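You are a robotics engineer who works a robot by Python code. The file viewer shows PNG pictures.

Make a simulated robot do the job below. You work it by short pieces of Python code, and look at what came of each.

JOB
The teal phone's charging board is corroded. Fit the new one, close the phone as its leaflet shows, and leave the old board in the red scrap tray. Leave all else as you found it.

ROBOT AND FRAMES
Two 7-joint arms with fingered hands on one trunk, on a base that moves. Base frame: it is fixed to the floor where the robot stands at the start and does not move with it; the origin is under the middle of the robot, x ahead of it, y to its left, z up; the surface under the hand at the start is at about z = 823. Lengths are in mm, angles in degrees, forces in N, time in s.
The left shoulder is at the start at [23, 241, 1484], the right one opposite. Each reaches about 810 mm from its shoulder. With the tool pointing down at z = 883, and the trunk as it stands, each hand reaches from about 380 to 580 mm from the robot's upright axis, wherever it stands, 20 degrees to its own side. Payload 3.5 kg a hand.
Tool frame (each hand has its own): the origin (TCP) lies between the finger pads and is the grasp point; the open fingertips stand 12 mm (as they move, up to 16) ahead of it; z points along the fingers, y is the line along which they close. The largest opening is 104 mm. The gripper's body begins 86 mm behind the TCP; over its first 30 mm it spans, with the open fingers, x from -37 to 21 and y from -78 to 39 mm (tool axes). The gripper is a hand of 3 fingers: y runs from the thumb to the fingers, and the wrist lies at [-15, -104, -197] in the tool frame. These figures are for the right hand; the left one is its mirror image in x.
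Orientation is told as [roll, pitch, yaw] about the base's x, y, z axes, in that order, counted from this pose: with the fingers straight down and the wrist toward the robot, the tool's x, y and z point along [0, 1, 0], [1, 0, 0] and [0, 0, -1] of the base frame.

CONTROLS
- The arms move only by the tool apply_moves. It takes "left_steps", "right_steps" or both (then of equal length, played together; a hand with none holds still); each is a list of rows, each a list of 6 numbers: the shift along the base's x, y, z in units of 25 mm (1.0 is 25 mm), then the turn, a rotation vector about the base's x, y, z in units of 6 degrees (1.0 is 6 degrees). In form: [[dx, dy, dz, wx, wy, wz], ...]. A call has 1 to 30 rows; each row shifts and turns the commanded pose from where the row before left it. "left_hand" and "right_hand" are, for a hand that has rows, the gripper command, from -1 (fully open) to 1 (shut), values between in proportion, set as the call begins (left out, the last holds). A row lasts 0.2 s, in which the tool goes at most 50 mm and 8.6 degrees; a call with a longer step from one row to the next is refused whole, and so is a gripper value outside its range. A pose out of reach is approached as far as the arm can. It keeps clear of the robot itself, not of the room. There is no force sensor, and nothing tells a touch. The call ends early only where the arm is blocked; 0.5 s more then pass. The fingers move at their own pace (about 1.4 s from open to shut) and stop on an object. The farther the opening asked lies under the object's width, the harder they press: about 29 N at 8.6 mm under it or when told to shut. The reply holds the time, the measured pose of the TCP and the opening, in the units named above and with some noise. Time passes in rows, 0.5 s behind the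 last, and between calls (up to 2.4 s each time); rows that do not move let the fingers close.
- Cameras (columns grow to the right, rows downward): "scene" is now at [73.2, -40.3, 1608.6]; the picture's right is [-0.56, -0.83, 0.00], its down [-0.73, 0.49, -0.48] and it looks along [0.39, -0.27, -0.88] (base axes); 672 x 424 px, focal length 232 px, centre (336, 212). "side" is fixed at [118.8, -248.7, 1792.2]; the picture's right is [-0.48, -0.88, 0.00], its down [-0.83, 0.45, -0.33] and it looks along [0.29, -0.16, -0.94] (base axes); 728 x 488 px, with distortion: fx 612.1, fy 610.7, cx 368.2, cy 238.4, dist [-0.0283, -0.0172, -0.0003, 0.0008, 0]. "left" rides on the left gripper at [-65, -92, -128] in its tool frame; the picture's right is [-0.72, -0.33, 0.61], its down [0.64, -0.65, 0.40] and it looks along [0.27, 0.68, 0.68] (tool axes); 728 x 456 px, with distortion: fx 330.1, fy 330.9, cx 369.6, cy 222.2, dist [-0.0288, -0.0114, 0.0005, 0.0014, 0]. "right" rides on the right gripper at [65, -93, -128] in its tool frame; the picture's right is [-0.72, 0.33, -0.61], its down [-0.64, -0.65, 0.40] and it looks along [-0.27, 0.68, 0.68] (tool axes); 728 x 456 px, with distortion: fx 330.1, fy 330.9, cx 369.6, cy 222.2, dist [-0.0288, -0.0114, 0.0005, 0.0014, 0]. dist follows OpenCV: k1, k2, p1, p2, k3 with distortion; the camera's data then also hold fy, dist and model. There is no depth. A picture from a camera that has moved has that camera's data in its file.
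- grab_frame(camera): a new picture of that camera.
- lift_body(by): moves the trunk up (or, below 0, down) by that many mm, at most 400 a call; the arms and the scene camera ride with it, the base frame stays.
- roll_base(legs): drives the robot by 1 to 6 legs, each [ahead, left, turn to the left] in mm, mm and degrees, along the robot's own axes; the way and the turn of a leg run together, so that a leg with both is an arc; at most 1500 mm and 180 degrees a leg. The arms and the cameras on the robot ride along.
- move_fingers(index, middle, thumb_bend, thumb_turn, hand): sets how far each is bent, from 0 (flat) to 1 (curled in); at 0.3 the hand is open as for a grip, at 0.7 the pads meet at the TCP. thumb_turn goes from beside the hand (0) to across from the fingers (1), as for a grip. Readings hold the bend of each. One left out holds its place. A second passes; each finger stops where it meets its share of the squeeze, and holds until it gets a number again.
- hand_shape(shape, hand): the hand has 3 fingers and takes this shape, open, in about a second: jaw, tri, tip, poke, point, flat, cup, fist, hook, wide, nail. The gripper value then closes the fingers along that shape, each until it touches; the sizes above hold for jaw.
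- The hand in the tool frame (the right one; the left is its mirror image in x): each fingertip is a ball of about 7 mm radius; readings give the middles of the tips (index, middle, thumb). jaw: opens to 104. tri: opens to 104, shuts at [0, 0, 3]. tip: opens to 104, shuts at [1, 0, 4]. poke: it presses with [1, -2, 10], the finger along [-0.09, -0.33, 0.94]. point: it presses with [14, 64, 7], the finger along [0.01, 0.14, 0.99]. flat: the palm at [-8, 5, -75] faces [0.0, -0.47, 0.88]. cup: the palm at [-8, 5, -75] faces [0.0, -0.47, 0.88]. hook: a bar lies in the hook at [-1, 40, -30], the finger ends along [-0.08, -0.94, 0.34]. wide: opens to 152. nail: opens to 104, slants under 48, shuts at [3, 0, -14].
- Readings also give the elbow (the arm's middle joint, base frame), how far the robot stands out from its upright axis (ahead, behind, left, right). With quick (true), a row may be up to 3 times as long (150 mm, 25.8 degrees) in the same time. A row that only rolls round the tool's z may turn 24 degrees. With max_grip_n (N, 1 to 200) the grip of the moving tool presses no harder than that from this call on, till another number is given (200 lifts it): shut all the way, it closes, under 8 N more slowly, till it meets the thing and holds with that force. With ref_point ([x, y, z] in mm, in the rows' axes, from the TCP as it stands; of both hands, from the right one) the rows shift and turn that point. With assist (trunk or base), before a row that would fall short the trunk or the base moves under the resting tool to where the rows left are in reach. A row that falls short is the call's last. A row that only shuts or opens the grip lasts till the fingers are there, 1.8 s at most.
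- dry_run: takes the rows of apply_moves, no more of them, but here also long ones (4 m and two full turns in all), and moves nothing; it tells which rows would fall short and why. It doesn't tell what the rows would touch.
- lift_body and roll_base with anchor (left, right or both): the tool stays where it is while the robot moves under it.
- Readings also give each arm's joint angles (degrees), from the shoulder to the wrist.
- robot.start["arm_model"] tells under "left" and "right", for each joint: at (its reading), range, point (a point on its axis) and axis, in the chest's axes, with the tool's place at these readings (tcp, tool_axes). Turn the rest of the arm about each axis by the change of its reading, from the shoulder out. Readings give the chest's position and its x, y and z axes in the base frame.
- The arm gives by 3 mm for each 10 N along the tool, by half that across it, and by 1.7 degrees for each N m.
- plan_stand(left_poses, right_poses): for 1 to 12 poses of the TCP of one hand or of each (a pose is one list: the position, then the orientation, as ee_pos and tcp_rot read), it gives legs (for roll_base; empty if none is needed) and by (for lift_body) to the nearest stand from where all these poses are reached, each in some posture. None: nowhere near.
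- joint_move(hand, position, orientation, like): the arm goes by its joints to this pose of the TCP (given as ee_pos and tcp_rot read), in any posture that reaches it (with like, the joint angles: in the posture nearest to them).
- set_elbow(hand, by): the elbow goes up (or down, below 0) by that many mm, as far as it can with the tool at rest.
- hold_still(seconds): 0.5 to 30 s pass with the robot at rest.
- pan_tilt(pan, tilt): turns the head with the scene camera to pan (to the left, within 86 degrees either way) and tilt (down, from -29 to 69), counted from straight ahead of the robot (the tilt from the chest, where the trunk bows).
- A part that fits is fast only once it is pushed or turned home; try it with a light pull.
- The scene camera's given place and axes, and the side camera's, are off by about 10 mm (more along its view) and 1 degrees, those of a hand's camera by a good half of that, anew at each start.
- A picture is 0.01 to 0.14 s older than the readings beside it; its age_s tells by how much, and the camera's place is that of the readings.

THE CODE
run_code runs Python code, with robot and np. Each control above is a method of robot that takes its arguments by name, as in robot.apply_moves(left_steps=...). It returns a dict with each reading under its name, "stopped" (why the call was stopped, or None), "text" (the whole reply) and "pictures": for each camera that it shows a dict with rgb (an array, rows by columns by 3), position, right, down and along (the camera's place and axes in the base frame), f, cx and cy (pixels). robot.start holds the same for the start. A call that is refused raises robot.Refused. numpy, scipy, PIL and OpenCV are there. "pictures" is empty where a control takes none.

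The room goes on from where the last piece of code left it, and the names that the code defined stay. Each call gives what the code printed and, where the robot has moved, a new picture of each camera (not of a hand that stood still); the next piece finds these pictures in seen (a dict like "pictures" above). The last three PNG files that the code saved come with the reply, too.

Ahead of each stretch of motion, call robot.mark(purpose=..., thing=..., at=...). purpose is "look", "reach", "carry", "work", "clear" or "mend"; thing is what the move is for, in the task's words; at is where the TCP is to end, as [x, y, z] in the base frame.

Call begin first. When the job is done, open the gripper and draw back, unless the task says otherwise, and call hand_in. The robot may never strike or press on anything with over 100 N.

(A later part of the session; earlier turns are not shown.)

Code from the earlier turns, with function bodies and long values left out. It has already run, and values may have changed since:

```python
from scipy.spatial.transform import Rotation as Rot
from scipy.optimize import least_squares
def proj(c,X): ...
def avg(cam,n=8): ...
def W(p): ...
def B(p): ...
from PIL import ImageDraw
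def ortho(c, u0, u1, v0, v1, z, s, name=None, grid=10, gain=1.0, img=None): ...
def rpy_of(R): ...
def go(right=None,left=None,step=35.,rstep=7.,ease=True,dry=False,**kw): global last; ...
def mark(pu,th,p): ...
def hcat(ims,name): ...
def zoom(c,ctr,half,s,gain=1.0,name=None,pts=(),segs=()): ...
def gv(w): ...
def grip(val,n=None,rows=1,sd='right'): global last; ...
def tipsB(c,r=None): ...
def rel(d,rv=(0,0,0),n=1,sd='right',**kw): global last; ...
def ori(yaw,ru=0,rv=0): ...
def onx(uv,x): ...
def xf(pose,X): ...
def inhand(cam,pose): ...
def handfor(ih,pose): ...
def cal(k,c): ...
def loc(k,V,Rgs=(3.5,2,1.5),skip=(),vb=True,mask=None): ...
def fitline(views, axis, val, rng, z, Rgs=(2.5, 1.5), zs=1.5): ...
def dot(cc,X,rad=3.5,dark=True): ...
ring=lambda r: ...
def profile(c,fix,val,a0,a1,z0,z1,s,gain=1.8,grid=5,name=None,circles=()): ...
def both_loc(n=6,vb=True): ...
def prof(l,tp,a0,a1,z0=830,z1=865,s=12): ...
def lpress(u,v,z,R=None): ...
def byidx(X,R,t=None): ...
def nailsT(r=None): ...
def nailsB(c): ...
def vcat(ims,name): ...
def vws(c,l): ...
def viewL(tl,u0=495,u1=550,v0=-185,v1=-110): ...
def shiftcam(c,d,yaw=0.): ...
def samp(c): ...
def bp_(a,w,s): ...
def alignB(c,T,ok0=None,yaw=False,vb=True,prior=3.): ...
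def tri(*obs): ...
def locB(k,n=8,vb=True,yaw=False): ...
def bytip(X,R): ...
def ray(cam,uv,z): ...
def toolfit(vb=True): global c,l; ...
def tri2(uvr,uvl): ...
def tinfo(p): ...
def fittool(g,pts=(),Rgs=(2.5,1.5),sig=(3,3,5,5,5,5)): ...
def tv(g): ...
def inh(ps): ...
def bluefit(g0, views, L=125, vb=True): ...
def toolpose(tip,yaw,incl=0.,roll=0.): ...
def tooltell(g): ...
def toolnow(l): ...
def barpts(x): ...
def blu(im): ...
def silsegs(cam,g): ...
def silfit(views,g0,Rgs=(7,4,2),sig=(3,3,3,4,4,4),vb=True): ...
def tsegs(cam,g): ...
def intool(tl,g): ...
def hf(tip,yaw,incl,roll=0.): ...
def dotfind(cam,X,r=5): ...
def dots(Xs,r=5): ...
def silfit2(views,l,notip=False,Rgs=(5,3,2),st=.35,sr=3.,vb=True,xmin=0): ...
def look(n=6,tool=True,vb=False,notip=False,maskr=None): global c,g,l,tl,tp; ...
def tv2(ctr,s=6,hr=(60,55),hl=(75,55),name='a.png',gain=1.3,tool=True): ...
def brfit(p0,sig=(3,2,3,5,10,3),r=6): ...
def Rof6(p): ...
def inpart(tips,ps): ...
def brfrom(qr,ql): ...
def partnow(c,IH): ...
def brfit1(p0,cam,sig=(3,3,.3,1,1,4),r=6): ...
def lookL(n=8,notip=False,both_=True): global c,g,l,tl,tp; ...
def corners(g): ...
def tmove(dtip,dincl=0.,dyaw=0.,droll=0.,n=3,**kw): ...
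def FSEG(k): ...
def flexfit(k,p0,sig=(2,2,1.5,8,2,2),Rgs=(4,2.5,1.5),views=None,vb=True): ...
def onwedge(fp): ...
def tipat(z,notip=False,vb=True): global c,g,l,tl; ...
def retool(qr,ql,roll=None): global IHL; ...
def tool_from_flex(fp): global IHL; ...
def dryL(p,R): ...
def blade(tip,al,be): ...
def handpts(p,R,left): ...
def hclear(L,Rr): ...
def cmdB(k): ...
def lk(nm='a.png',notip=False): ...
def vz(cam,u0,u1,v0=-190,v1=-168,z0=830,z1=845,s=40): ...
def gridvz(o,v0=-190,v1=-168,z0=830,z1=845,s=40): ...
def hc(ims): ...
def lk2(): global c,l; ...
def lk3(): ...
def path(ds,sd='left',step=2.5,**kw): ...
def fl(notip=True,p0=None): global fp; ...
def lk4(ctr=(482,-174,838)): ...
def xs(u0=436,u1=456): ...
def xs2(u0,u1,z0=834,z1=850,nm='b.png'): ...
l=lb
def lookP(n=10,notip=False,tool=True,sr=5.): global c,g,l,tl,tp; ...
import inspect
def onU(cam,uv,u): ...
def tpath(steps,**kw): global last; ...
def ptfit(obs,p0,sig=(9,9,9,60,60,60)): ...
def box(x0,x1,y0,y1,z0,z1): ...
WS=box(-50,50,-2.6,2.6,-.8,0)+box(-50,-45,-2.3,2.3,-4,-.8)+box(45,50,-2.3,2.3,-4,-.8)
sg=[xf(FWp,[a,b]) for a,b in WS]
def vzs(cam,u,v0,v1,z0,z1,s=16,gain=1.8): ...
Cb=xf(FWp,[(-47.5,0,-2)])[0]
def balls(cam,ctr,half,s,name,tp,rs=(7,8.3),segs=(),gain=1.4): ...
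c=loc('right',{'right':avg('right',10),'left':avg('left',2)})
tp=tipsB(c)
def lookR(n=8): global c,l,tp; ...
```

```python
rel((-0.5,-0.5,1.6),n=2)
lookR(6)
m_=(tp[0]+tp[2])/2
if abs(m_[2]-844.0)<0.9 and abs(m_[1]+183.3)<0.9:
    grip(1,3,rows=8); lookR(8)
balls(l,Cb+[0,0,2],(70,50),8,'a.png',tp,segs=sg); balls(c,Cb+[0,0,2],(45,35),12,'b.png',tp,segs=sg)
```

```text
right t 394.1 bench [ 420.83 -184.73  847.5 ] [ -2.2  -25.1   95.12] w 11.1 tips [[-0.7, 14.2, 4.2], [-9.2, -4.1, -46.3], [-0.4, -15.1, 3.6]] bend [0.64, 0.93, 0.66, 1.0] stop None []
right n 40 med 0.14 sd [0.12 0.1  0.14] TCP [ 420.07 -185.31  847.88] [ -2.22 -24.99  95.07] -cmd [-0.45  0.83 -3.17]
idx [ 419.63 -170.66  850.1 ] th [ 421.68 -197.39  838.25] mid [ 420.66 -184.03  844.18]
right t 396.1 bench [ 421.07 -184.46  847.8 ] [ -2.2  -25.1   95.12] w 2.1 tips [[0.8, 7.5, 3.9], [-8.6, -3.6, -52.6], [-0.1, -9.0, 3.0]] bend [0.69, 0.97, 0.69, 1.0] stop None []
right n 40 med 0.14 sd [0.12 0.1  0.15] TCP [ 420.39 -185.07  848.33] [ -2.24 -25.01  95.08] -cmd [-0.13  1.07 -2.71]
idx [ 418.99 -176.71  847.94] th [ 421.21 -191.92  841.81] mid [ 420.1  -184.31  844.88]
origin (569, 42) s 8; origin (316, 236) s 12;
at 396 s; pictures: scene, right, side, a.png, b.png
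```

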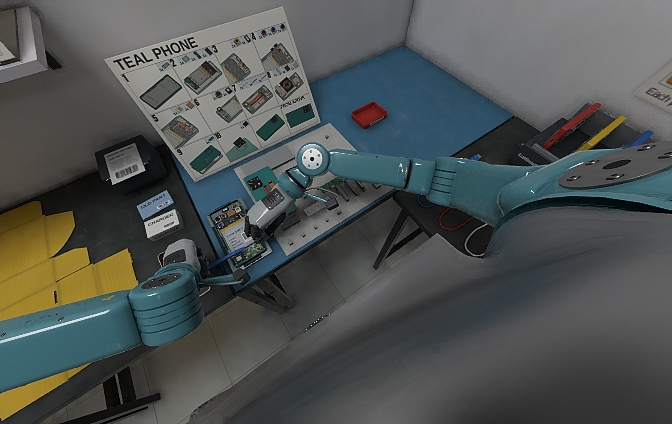

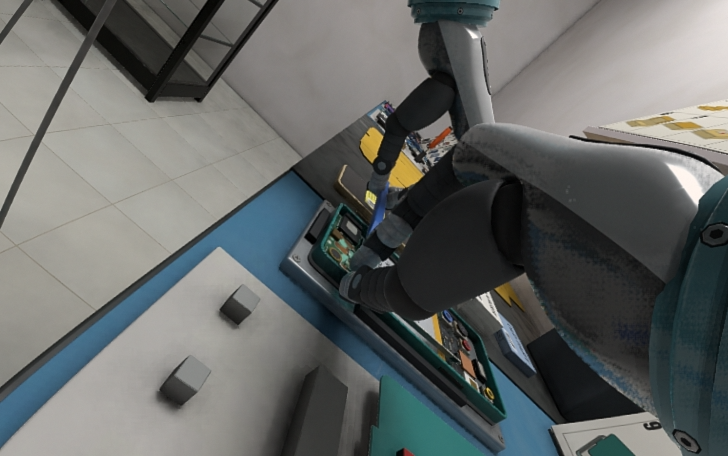

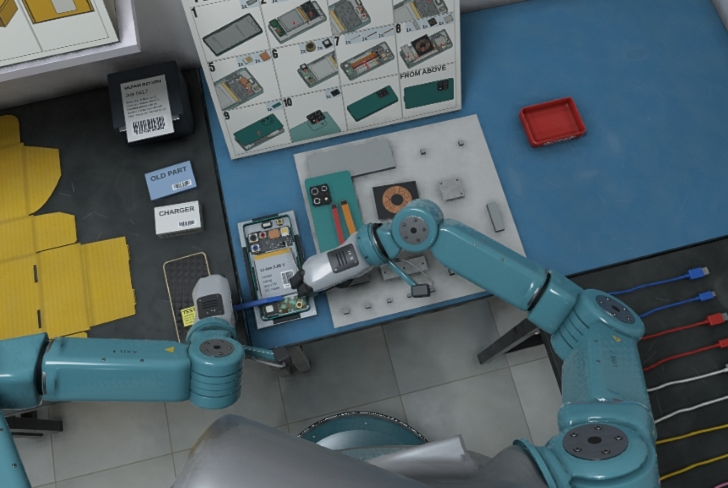

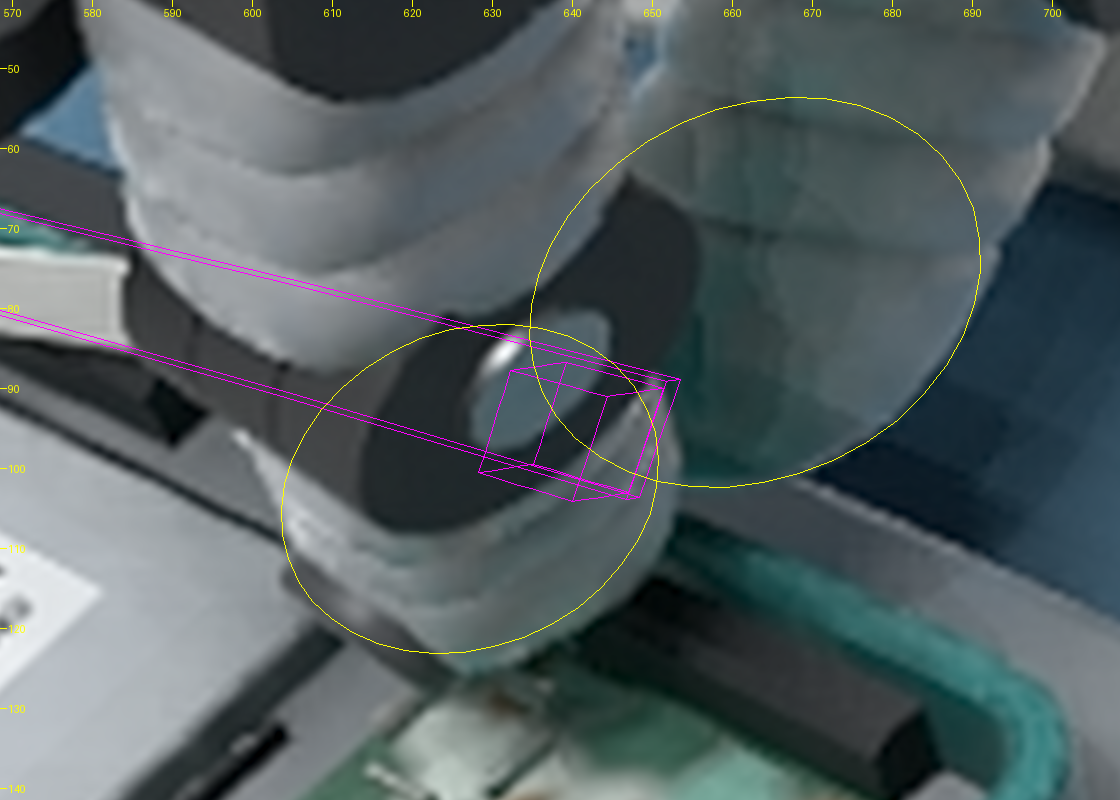

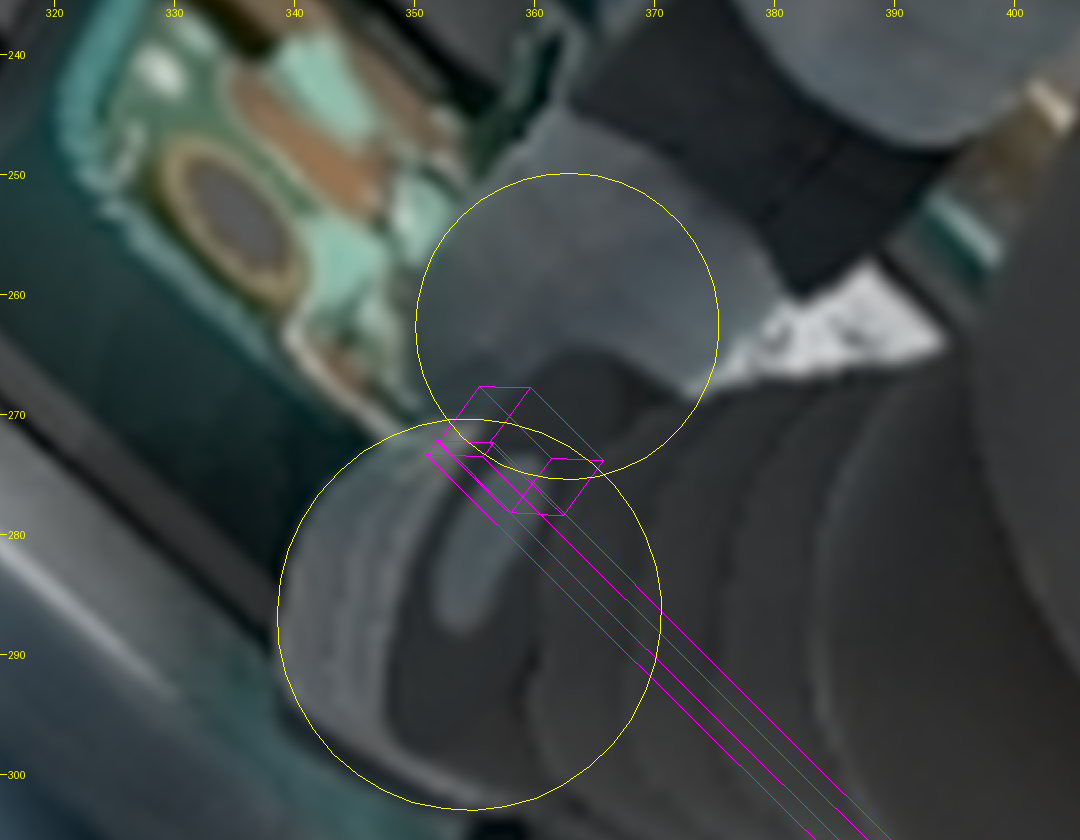

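```python
i1=zoom(l,(560,80),(80,50),6,gain=1.4,segs=sg)
mark('carry','white flex cable',cmdB('right')[0]+[0,0,10])
rel((0,0,10),n=5)
lookR(6)
i2=zoom(l,(560,80),(80,50),6,gain=1.4)
vcat([i1,i2],'a.png')
zoom(c,(400,320),(90,80),6,gain=1.5,name='b.png')
```

```text
origin (480, 30) s 6; right t 397.6 bench [ 420.49 -183.06  857.5 ] [ -2.2  -25.1   95.12] w 2.1 tips [[0.8, 7.5, 3.9], [-8.6, -3.6, -52.6], [-0.1, -9.0, 3.0]] bend [0.69, 0.97, 0.69, 1.0] stop None []
right n 38 med 0.15 sd [0.13 0.12 0.14] TCP [ 421.16 -184.72  858.48] [ -2.16 -25.02  94.99] -cmd [ 0.65  1.42 -2.56]
idx [ 419.78 -176.35  858.1 ] th [ 421.98 -191.57  851.97] mid [ 420.88 -183.96  855.03]
origin (480, 30) s 6; origin (310, 240) s 6;
at 398 s; pictures: scene, right, side, a.png, b.png
```

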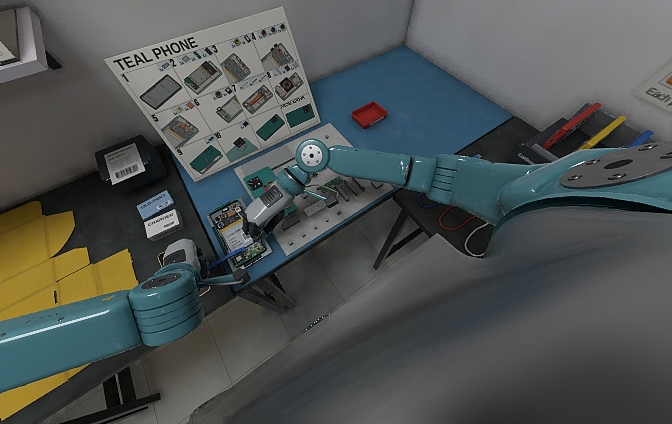

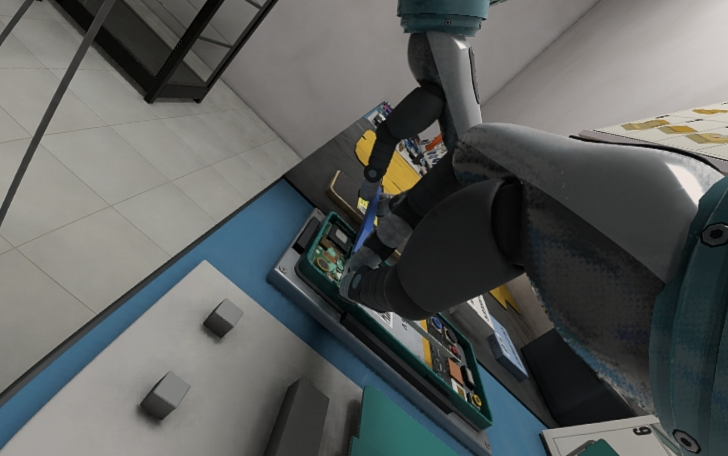

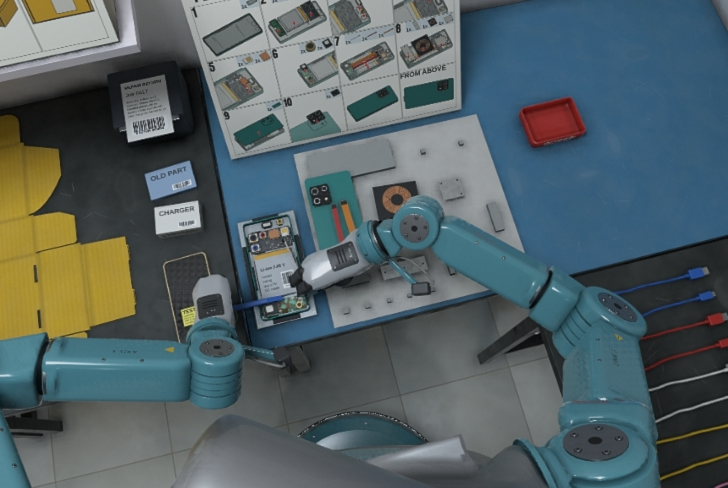

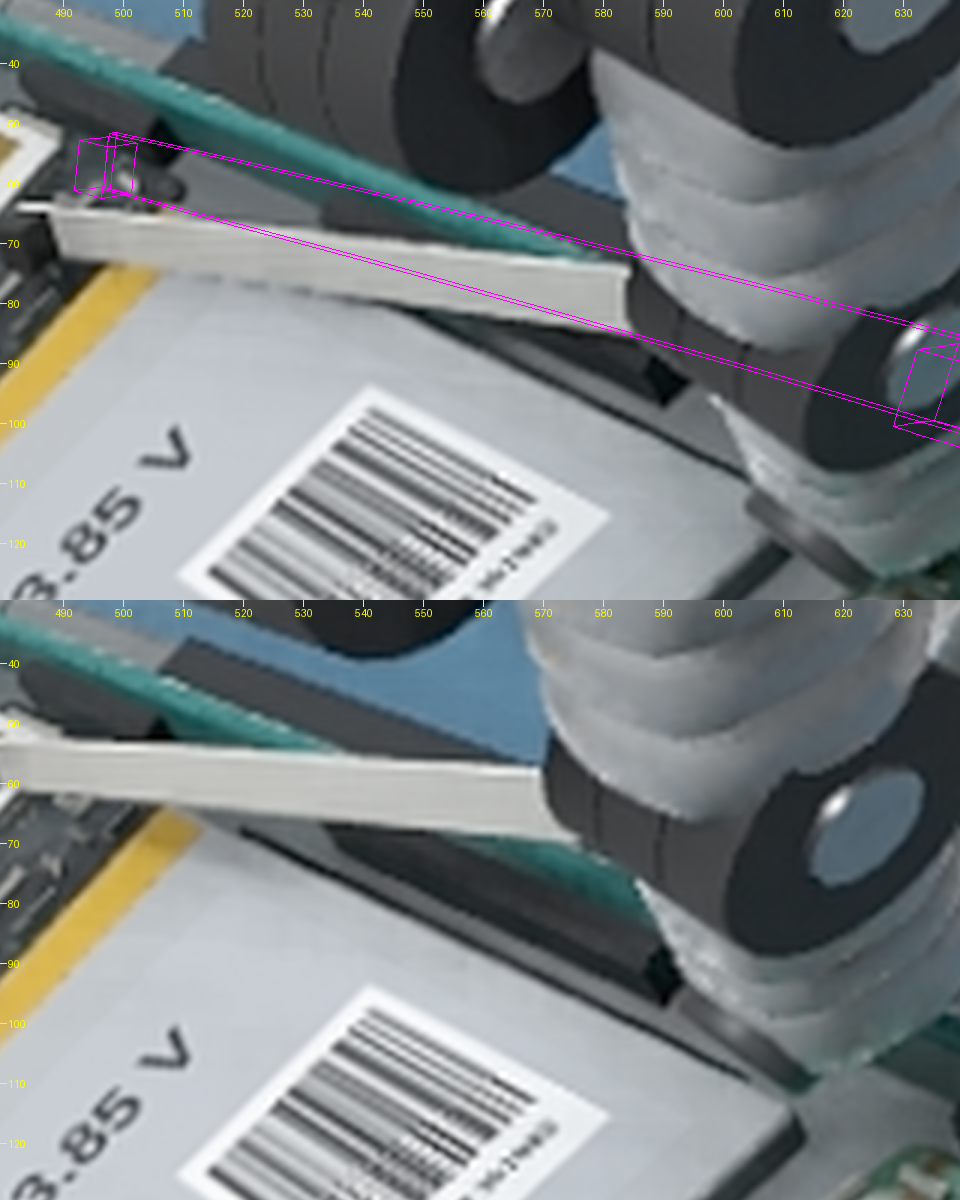

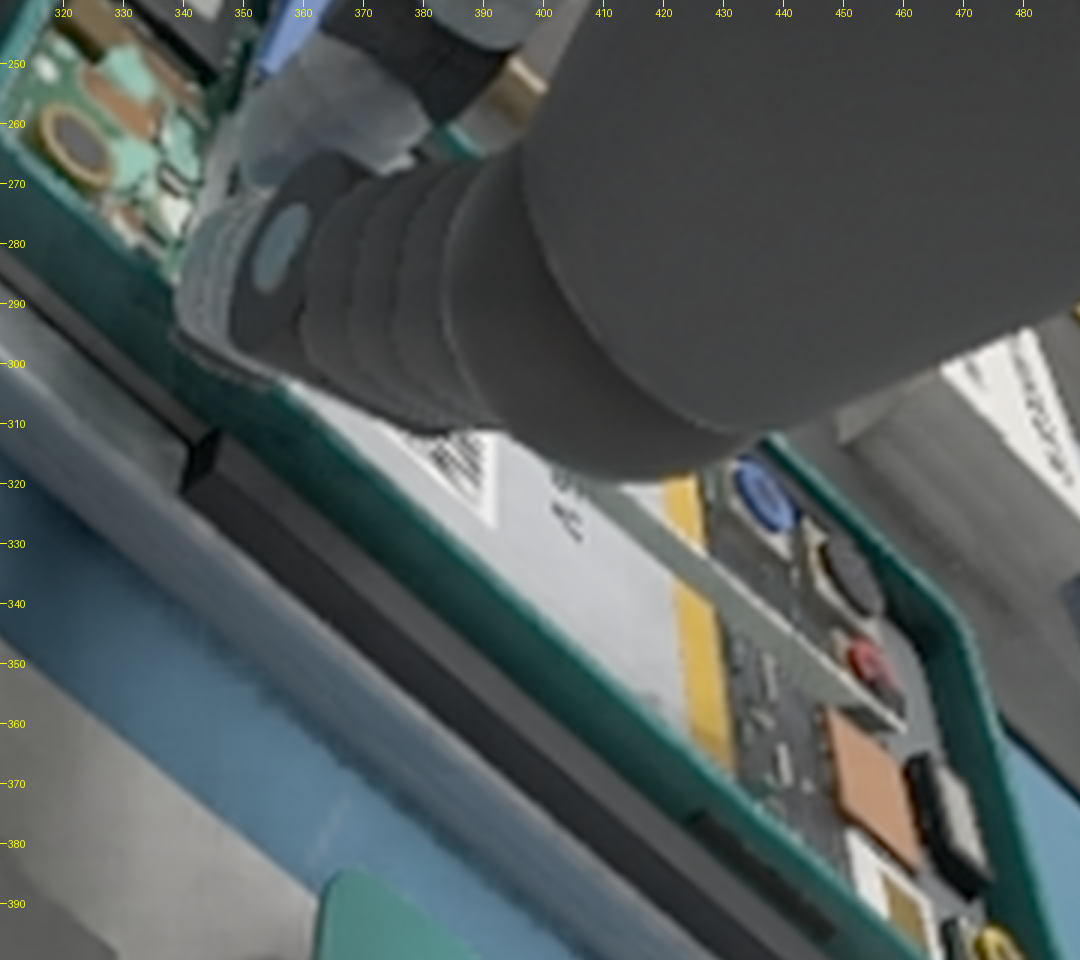

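```python
i1=zoom(c,(450,355),(20,16),22,gain=1.5)
i2=zoom(l,(478,57),(20,16),22,gain=1.5)
hcat([i1,i2],'a.png')
```

```text
origin (430, 339) s 22; origin (458, 41) s 22;
at 398 s; pictures: a.png
```

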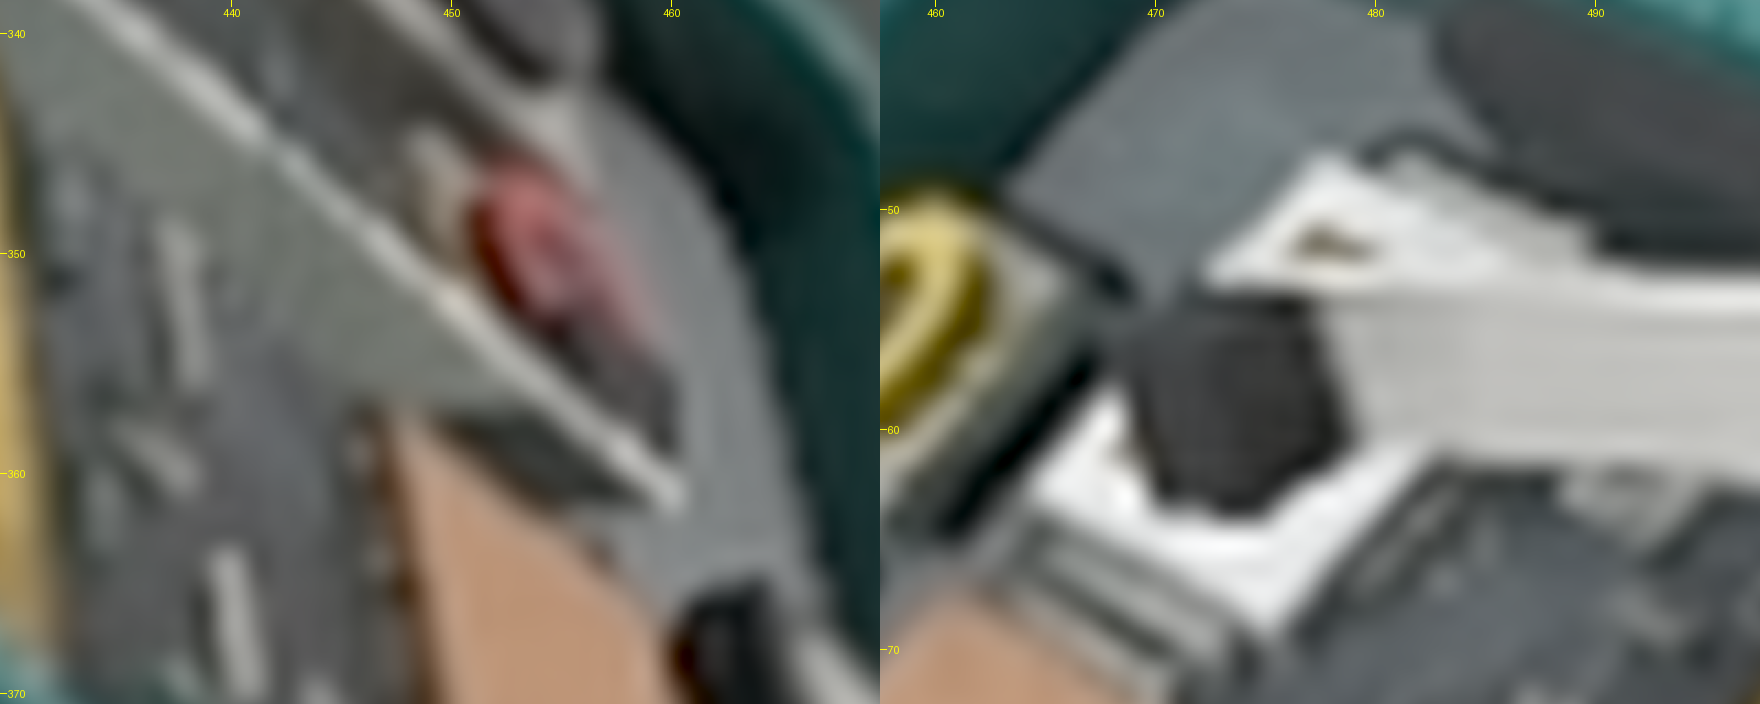

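```python
obs=[(c,(50,2.6,-.4),(460.3,361.3)),(c,(45,2.6,0),(453.5,357.3)),(c,(45,-2.6,0),(446.5,357.3)),(c,(50,2.3,-4),(460,355)),
(l,(45,2.3,-.8),(477.3,54)),(l,(45,-2.3,-.8),(479.2,60.7)),(l,(45,-2.3,-4),(474.8,64)),(l,(50,-2.3,-4),(470.3,63.5)),(l,(50,2.3,-4),(468.3,56.5)),(l,(50,2.6,-.4),(472.3,53))]
def linres(cam,x,a,b,uv):
    q=proj(cam,W(xf(x,[a,b]))); t=(q[1]-q[0])/np.linalg.norm(q[1]-q[0]); return np.cross(t,np.array(uv)-q[0])
lins=[(l,(-20,2.6,0),(0,2.6,0),(568,57.2)),(l,(-20,-2.6,-.8),(0,-2.6,-.8),(574,69.3)),(c,(0,2.6,-.4),(20,2.6,-.4),(415,322.5))]
gm=(tp[0]+tp[2])/2+[0,.5,0]
def f(x): return np.r_[np.concatenate([(proj(cam,W(xf(x,[X])))[0]-uv)/.5 for cam,X,uv in obs]),[linres(cam,x,a,b,uv)/.5 for cam,a,b,uv in lins],(xf(x,[(-47.5,0,-2)])[0]-gm)/1.2]
s=least_squares(f,(467,-175,852,115,5,5),loss='soft_l1'); FWp=s.x; print(FWp,(s.fun*.5).round(1)); print(Rof6(FWp)); print(xf(FWp,[(-47.5,0,-2),(47.5,0,-2)]))
IHW=inhand(c,FWp); print(IHW)
sg=[xf(FWp,[a,b]) for a,b in WS]
zoom(l,(550,70),(90,40),7,gain=1.3,name='a.png',segs=sg);zoom(c,(420,330),(60,45),9,gain=1.3,name='b.png',segs=sg)
```

```text
[ 467.89 -176.35  850.92  114.8    14.48    3.93] [-0.5 -1.   2.2  0.1  2.2  0.6 -0.1 -0.   0.2 -0.2  0.3  1.   0.1  0.4 -0.4  0.4 -0.4 -0.3  0.5 -0.3 -0.6  0.9  0.2  0.1 -0.4 -0.1]
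[[ 0.98  0.15  0.16]
 [ 0.21 -0.41 -0.89]
 [-0.06  0.9  -0.43]]
[[ 421.22 -184.48  854.84]
 [ 513.93 -164.68  848.73]]
(array([-46.92,   0.67,  10.43]), array([[-0.99, -0.15, -0.08],
       [ 0.08, -0.  , -1.  ],
       [ 0.15, -0.99,  0.02]]))
origin (460, 30) s 7; origin (360, 285) s 9;
at 398 s; pictures: a.png, b.png
```

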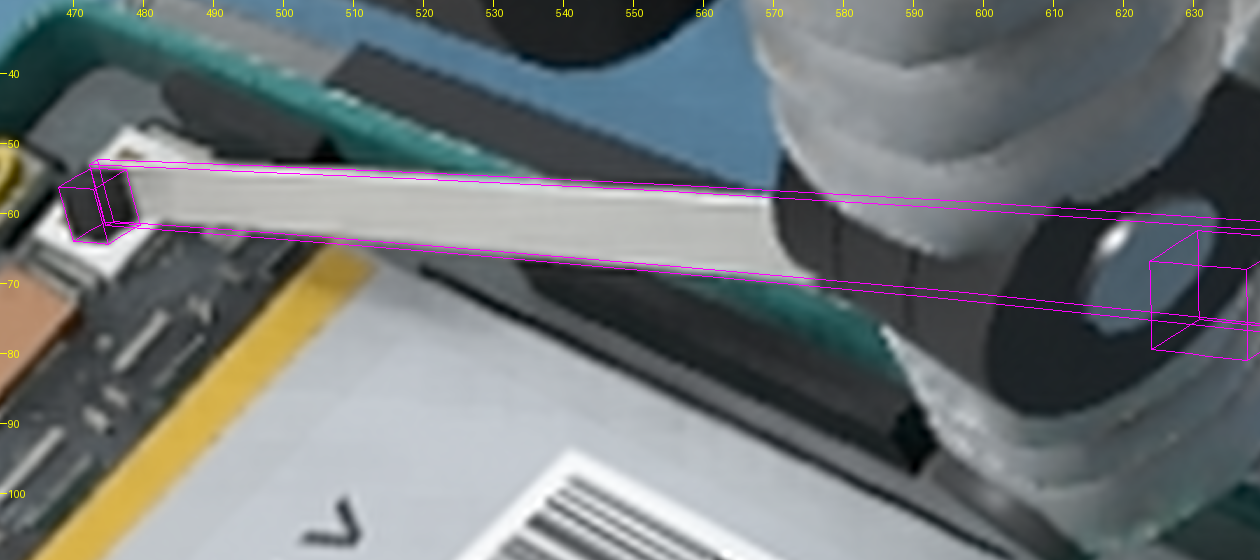

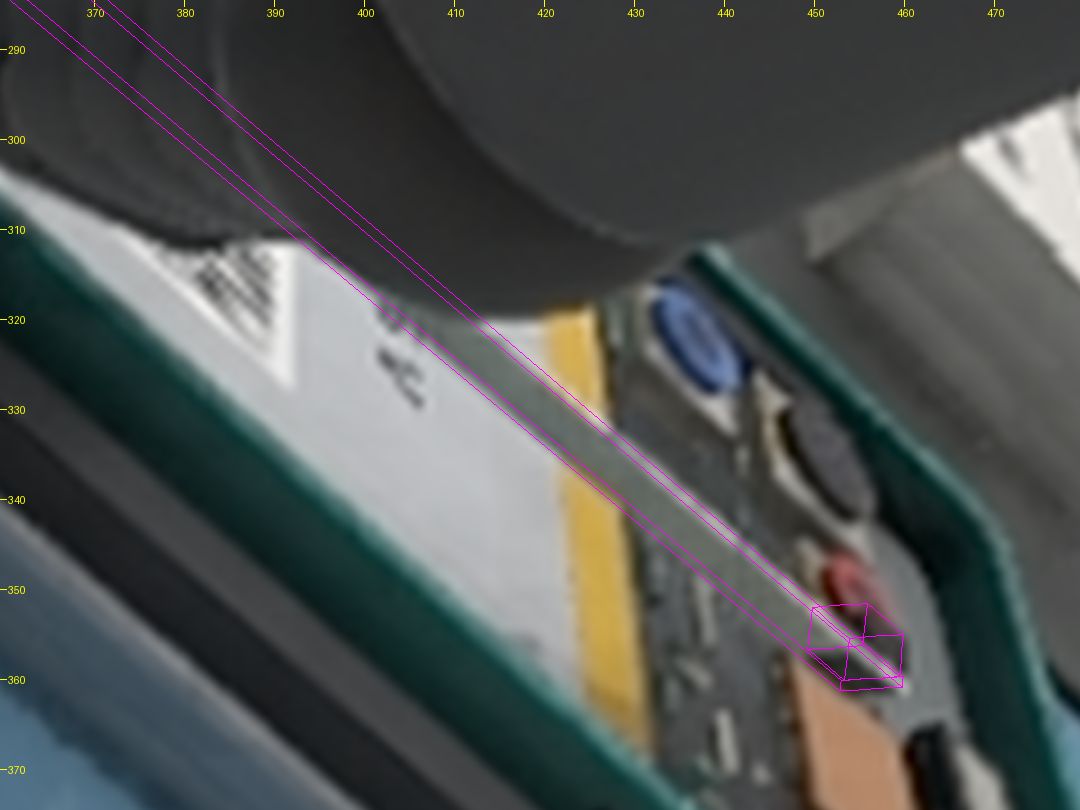

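```python
def fpose(ctr,yaw,roll,pitch=0): return np.r_[ctr,np.degrees((Rot.from_euler('z',yaw,degrees=True)*Rot.from_euler('y',pitch,degrees=True)*Rot.from_euler('x',roll,degrees=True)).as_rotvec())]
FT=fpose((404.5,-453,838.9),-90,60)
pW,RW=handfor(IHW,FT); print(pW,rpy_of(RW))
p0,R0=cmdB('right')
mid=handfor(IHW,fpose((470,-300,895),-40,88))
mark('carry','white flex cable',pW)
go(right=[(p0+[0,-3,22],R0),mid,(pW+[0,8,32],RW),(pW+[0,0,7],RW)],step=18,rstep=5)
V={'right':avg('right',8),'left':avg('left',2)}; c=loc('right',V); tp=tipsB(c)
Fn=partnow(IHW,c) if 0 else np.r_[c['tcp']+c['Rt']@IHW[0],np.degrees(Rot.from_matrix(c['Rt']@IHW[1]).as_rotvec())]
print(Fn,xf(Fn,[(-50,-2.6,-.8),(50,-2.6,-.8)]))
sg=[xf(Fn,[a,b]) for a,b in WS]
zoom(c,Fn[:3],(110,85),6,gain=1.3,name='a.png',segs=sg)
```

```text
[ 409.1  -405.16  840.13] [-11.3   30.09  -5.57]
right t 403.4 bench [ 408.05 -404.3   844.1 ] [-11.4   30.    -5.78] w 1.7 tips [[0.8, 7.5, 3.9], [-8.6, -3.6, -52.6], [-0.1, -9.0, 3.0]] bend [0.69, 0.97, 0.69, 1.0] stop None []
right n 66 med 0.10 sd [0.15 0.13 0.07] TCP [ 408.9  -405.29  845.46] [-54.77 -12.21 -93.92] -cmd [-0.2  -0.13 -1.67]
[ 404.22 -453.12  844.38   46.59  -46.93  -80.91] [[ 403.7  -403.13  841.57]
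 [ 403.52 -503.13  841.88]]
origin (301, 238) s 6;
at 403 s; pictures: scene, right, side, a.png
```

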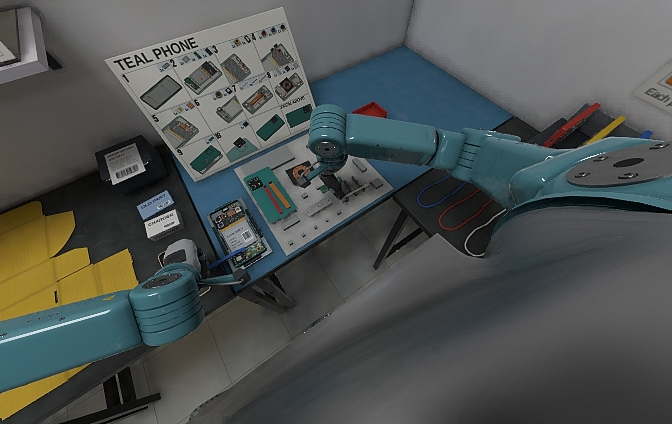

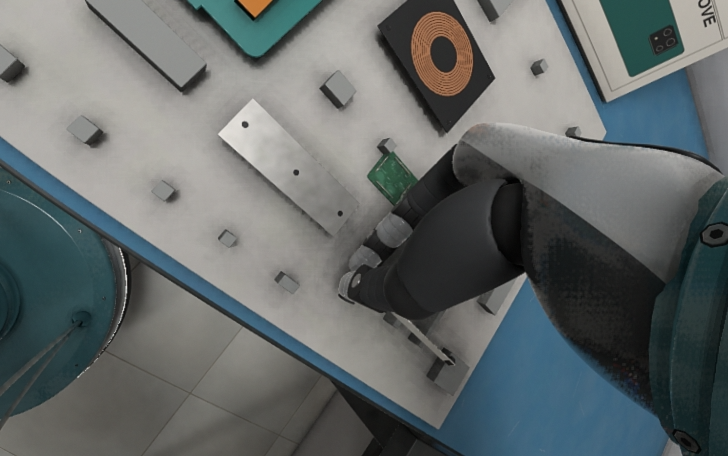

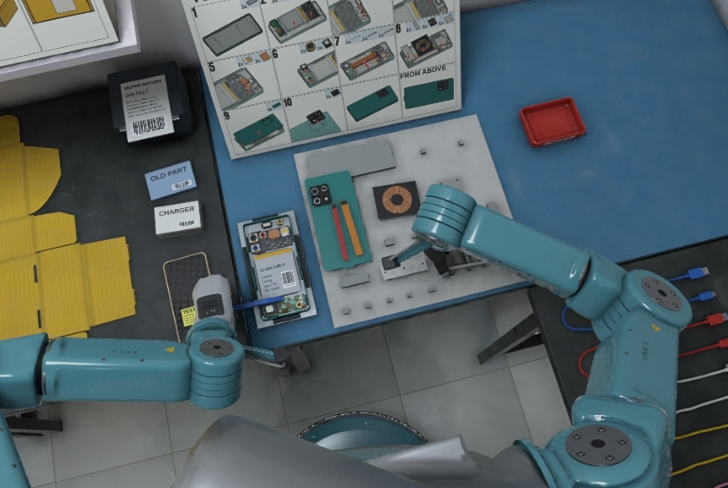

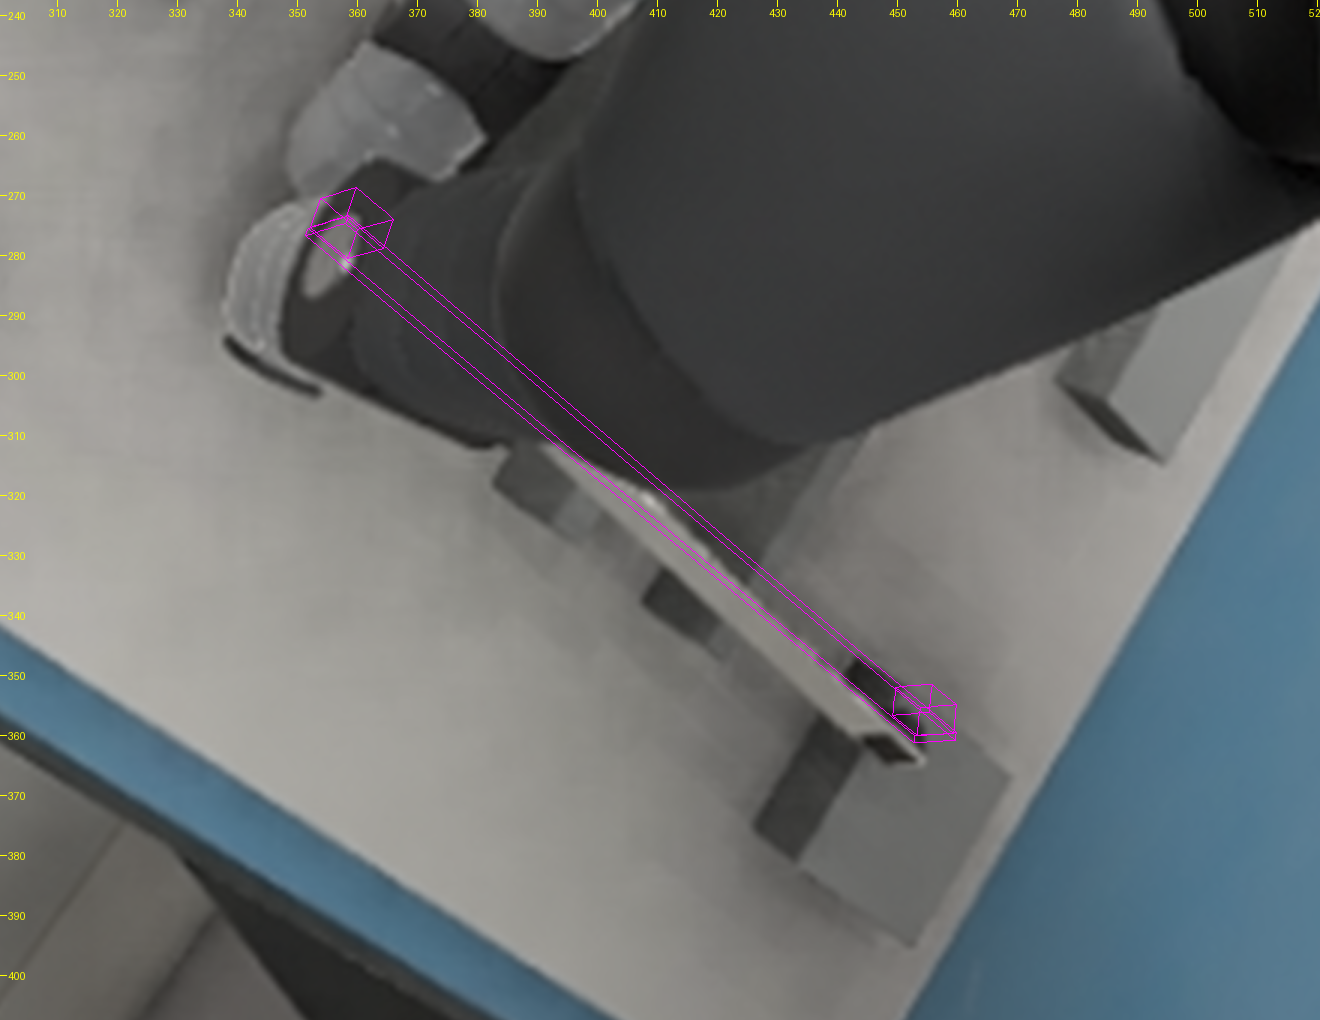

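```python
rel((3,0,-5.0),n=4)
V={'right':avg('right',6),'left':avg('left',2)}; c=loc('right',V); tp=tipsB(c); print(tp)
Fn=np.r_[c['tcp']+c['Rt']@IHW[0],np.degrees(Rot.from_matrix(c['Rt']@IHW[1]).as_rotvec())]; print(xf(Fn,[(-50,-2.6,-.8),(50,-2.6,-.8)]))
sg=[xf(Fn,[a,b]) for a,b in WS]
i1=zoom(c,Fn[:3],(90,65),6,gain=1.3,segs=sg)
lo=xf(Fn,[(-50,-2.6,-.8)])[0][2]
if lo<837.3:
    mark('clear','white flex cable',cmdB('right')[0]-cmdB('right')[1][:,2]*25)
    grip(gv(10),rows=4)
    c=loc('right',{'right':avg('right',6),'left':avg('left',2)})
    i2=zoom(c,Fn[:3],(90,65),6,gain=1.3); vcat([i1,i2],'a.png')
else: i1.save('a.png')
```

```text
right t 404.5 bench [ 413.25 -404.37  840.2 ] [-11.5   30.    -5.78] w 1.7 tips [[0.8, 7.5, 3.9], [-8.6, -3.6, -52.6], [-0.1, -9.0, 3.0]] bend [0.69, 0.97, 0.69, 1.0] stop None []
right n 68 med 0.08 sd [0.15 0.13 0.08] TCP [ 413.15 -404.57  840.78] [-54.75 -12.24 -93.96] -cmd [ 1.05  0.59 -1.35]
[[ 417.63 -405.02  833.58]
 [ 436.76 -404.87  888.7 ]
 [ 403.87 -404.32  842.75]]
[[ 407.95 -402.41  836.88]
 [ 407.71 -502.41  837.26]]
origin (321, 258) s 6; right t 406.4 bench [ 413.56 -403.98  840.4 ] [-11.4   30.    -5.78] w 8.9 tips [[1.1, 11.2, 4.0], [-9.4, -3.7, -49.8], [-0.3, -12.3, 3.0]] bend [0.66, 0.95, 0.67, 1.0] stop None []
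right n 68 med 0.09 sd [0.15 0.13 0.08] TCP [ 413.16 -404.21  841.25] [-54.67 -12.19 -93.95] -cmd [ 1.06  0.96 -0.88]
origin (321, 258) s 6;
at 406 s; pictures: scene, right, side, a.png
```

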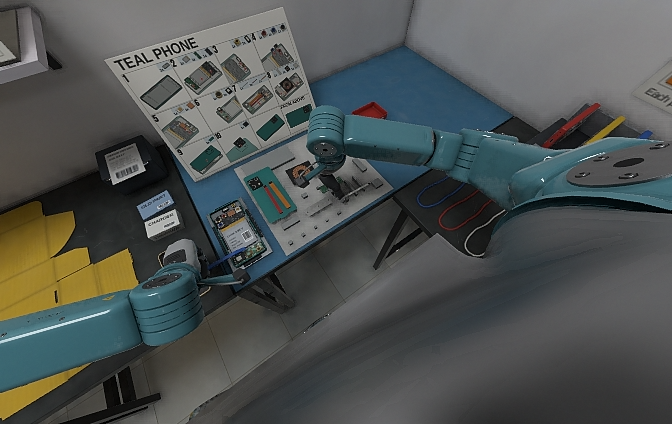

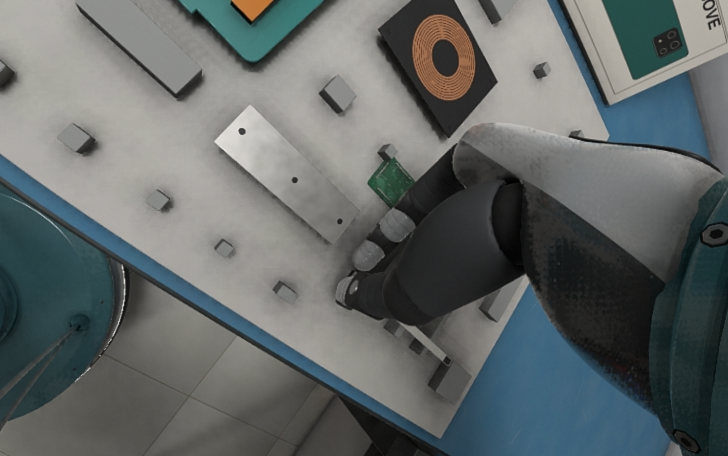

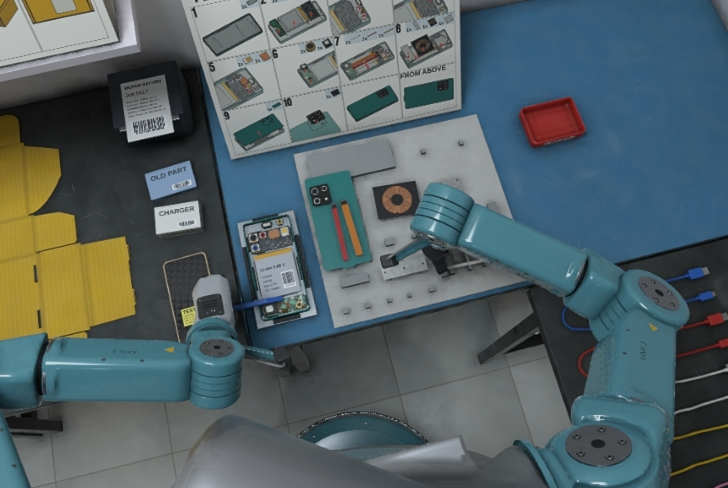

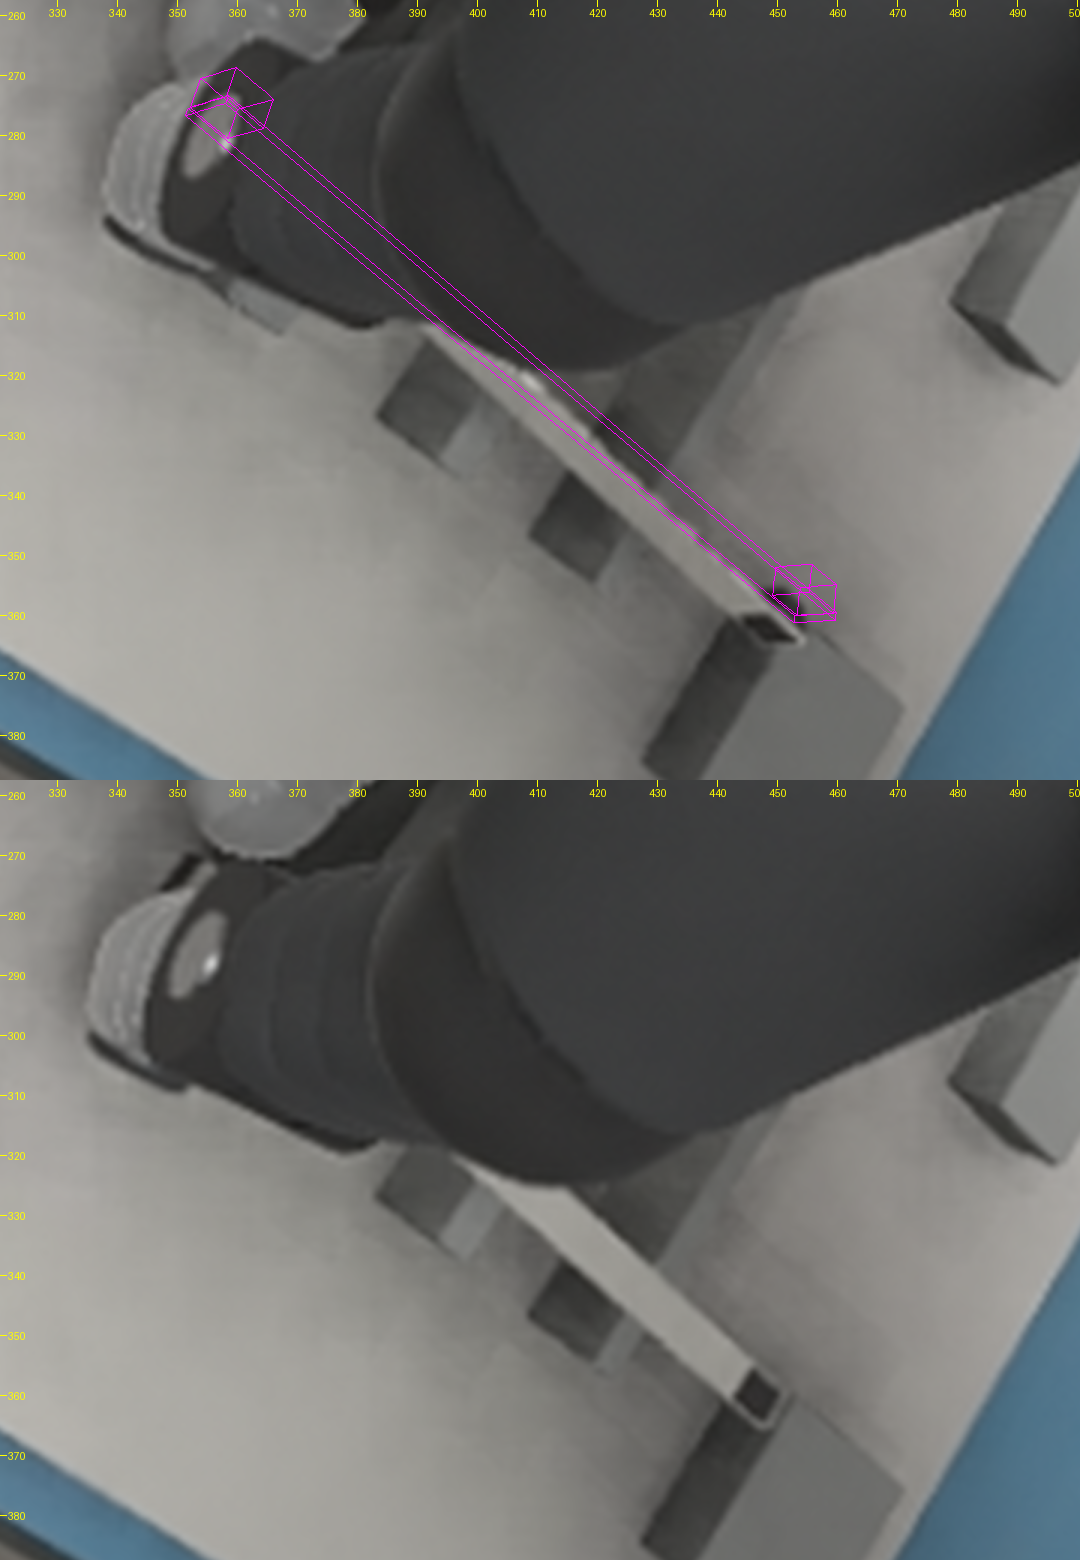

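```python
p0,R0=cmdB('right')
mark('clear','white flex cable',(425,-225,890))
go(right=[(p0-R0[:,2]*22,R0),((432,-340,895),ori(30,rv=12)),((425,-225,890),ori(75))],step=22,rstep=6)
V={'right':avg('right',12),'left':avg('left',12)}; c=loc('right',V); tp=tipsB(c); l=locB('left',12)
ortho(c,388,445,-190,-98,832.8,14,name='a.png',grid=5,gain=1.3)
ortho(l,388,445,-190,-98,832.8,14,name='b.png',grid=5,gain=1.3)
```

```text
right t 410.0 bench [ 426.25 -222.81  886.9 ] [-11.4   29.8   69.32] w 9.6 tips [[0.1, 12.3, 3.5], [-8.4, -4.1, -46.4], [-0.5, -13.3, 3.1]] bend [0.65, 0.93, 0.66, 1.0] stop None []
right n 61 med 0.07 sd [0.18 0.18 0.15] TCP [ 426.95 -223.25  887.79] [-0.13 -0.21 74.94] -cmd [ 1.95  1.75 -2.21]
batt fit d [-1.16 -0.11 -0.34 -0.  ] rms 0.28 used 0.94
left TCP [423.59 -48.78 859.25] [ 18.49 -36.12  -3.52] -cmd [ 0.63  0.77 -0.75]
at 410 s; pictures: scene, right, side, a.png, b.png
```

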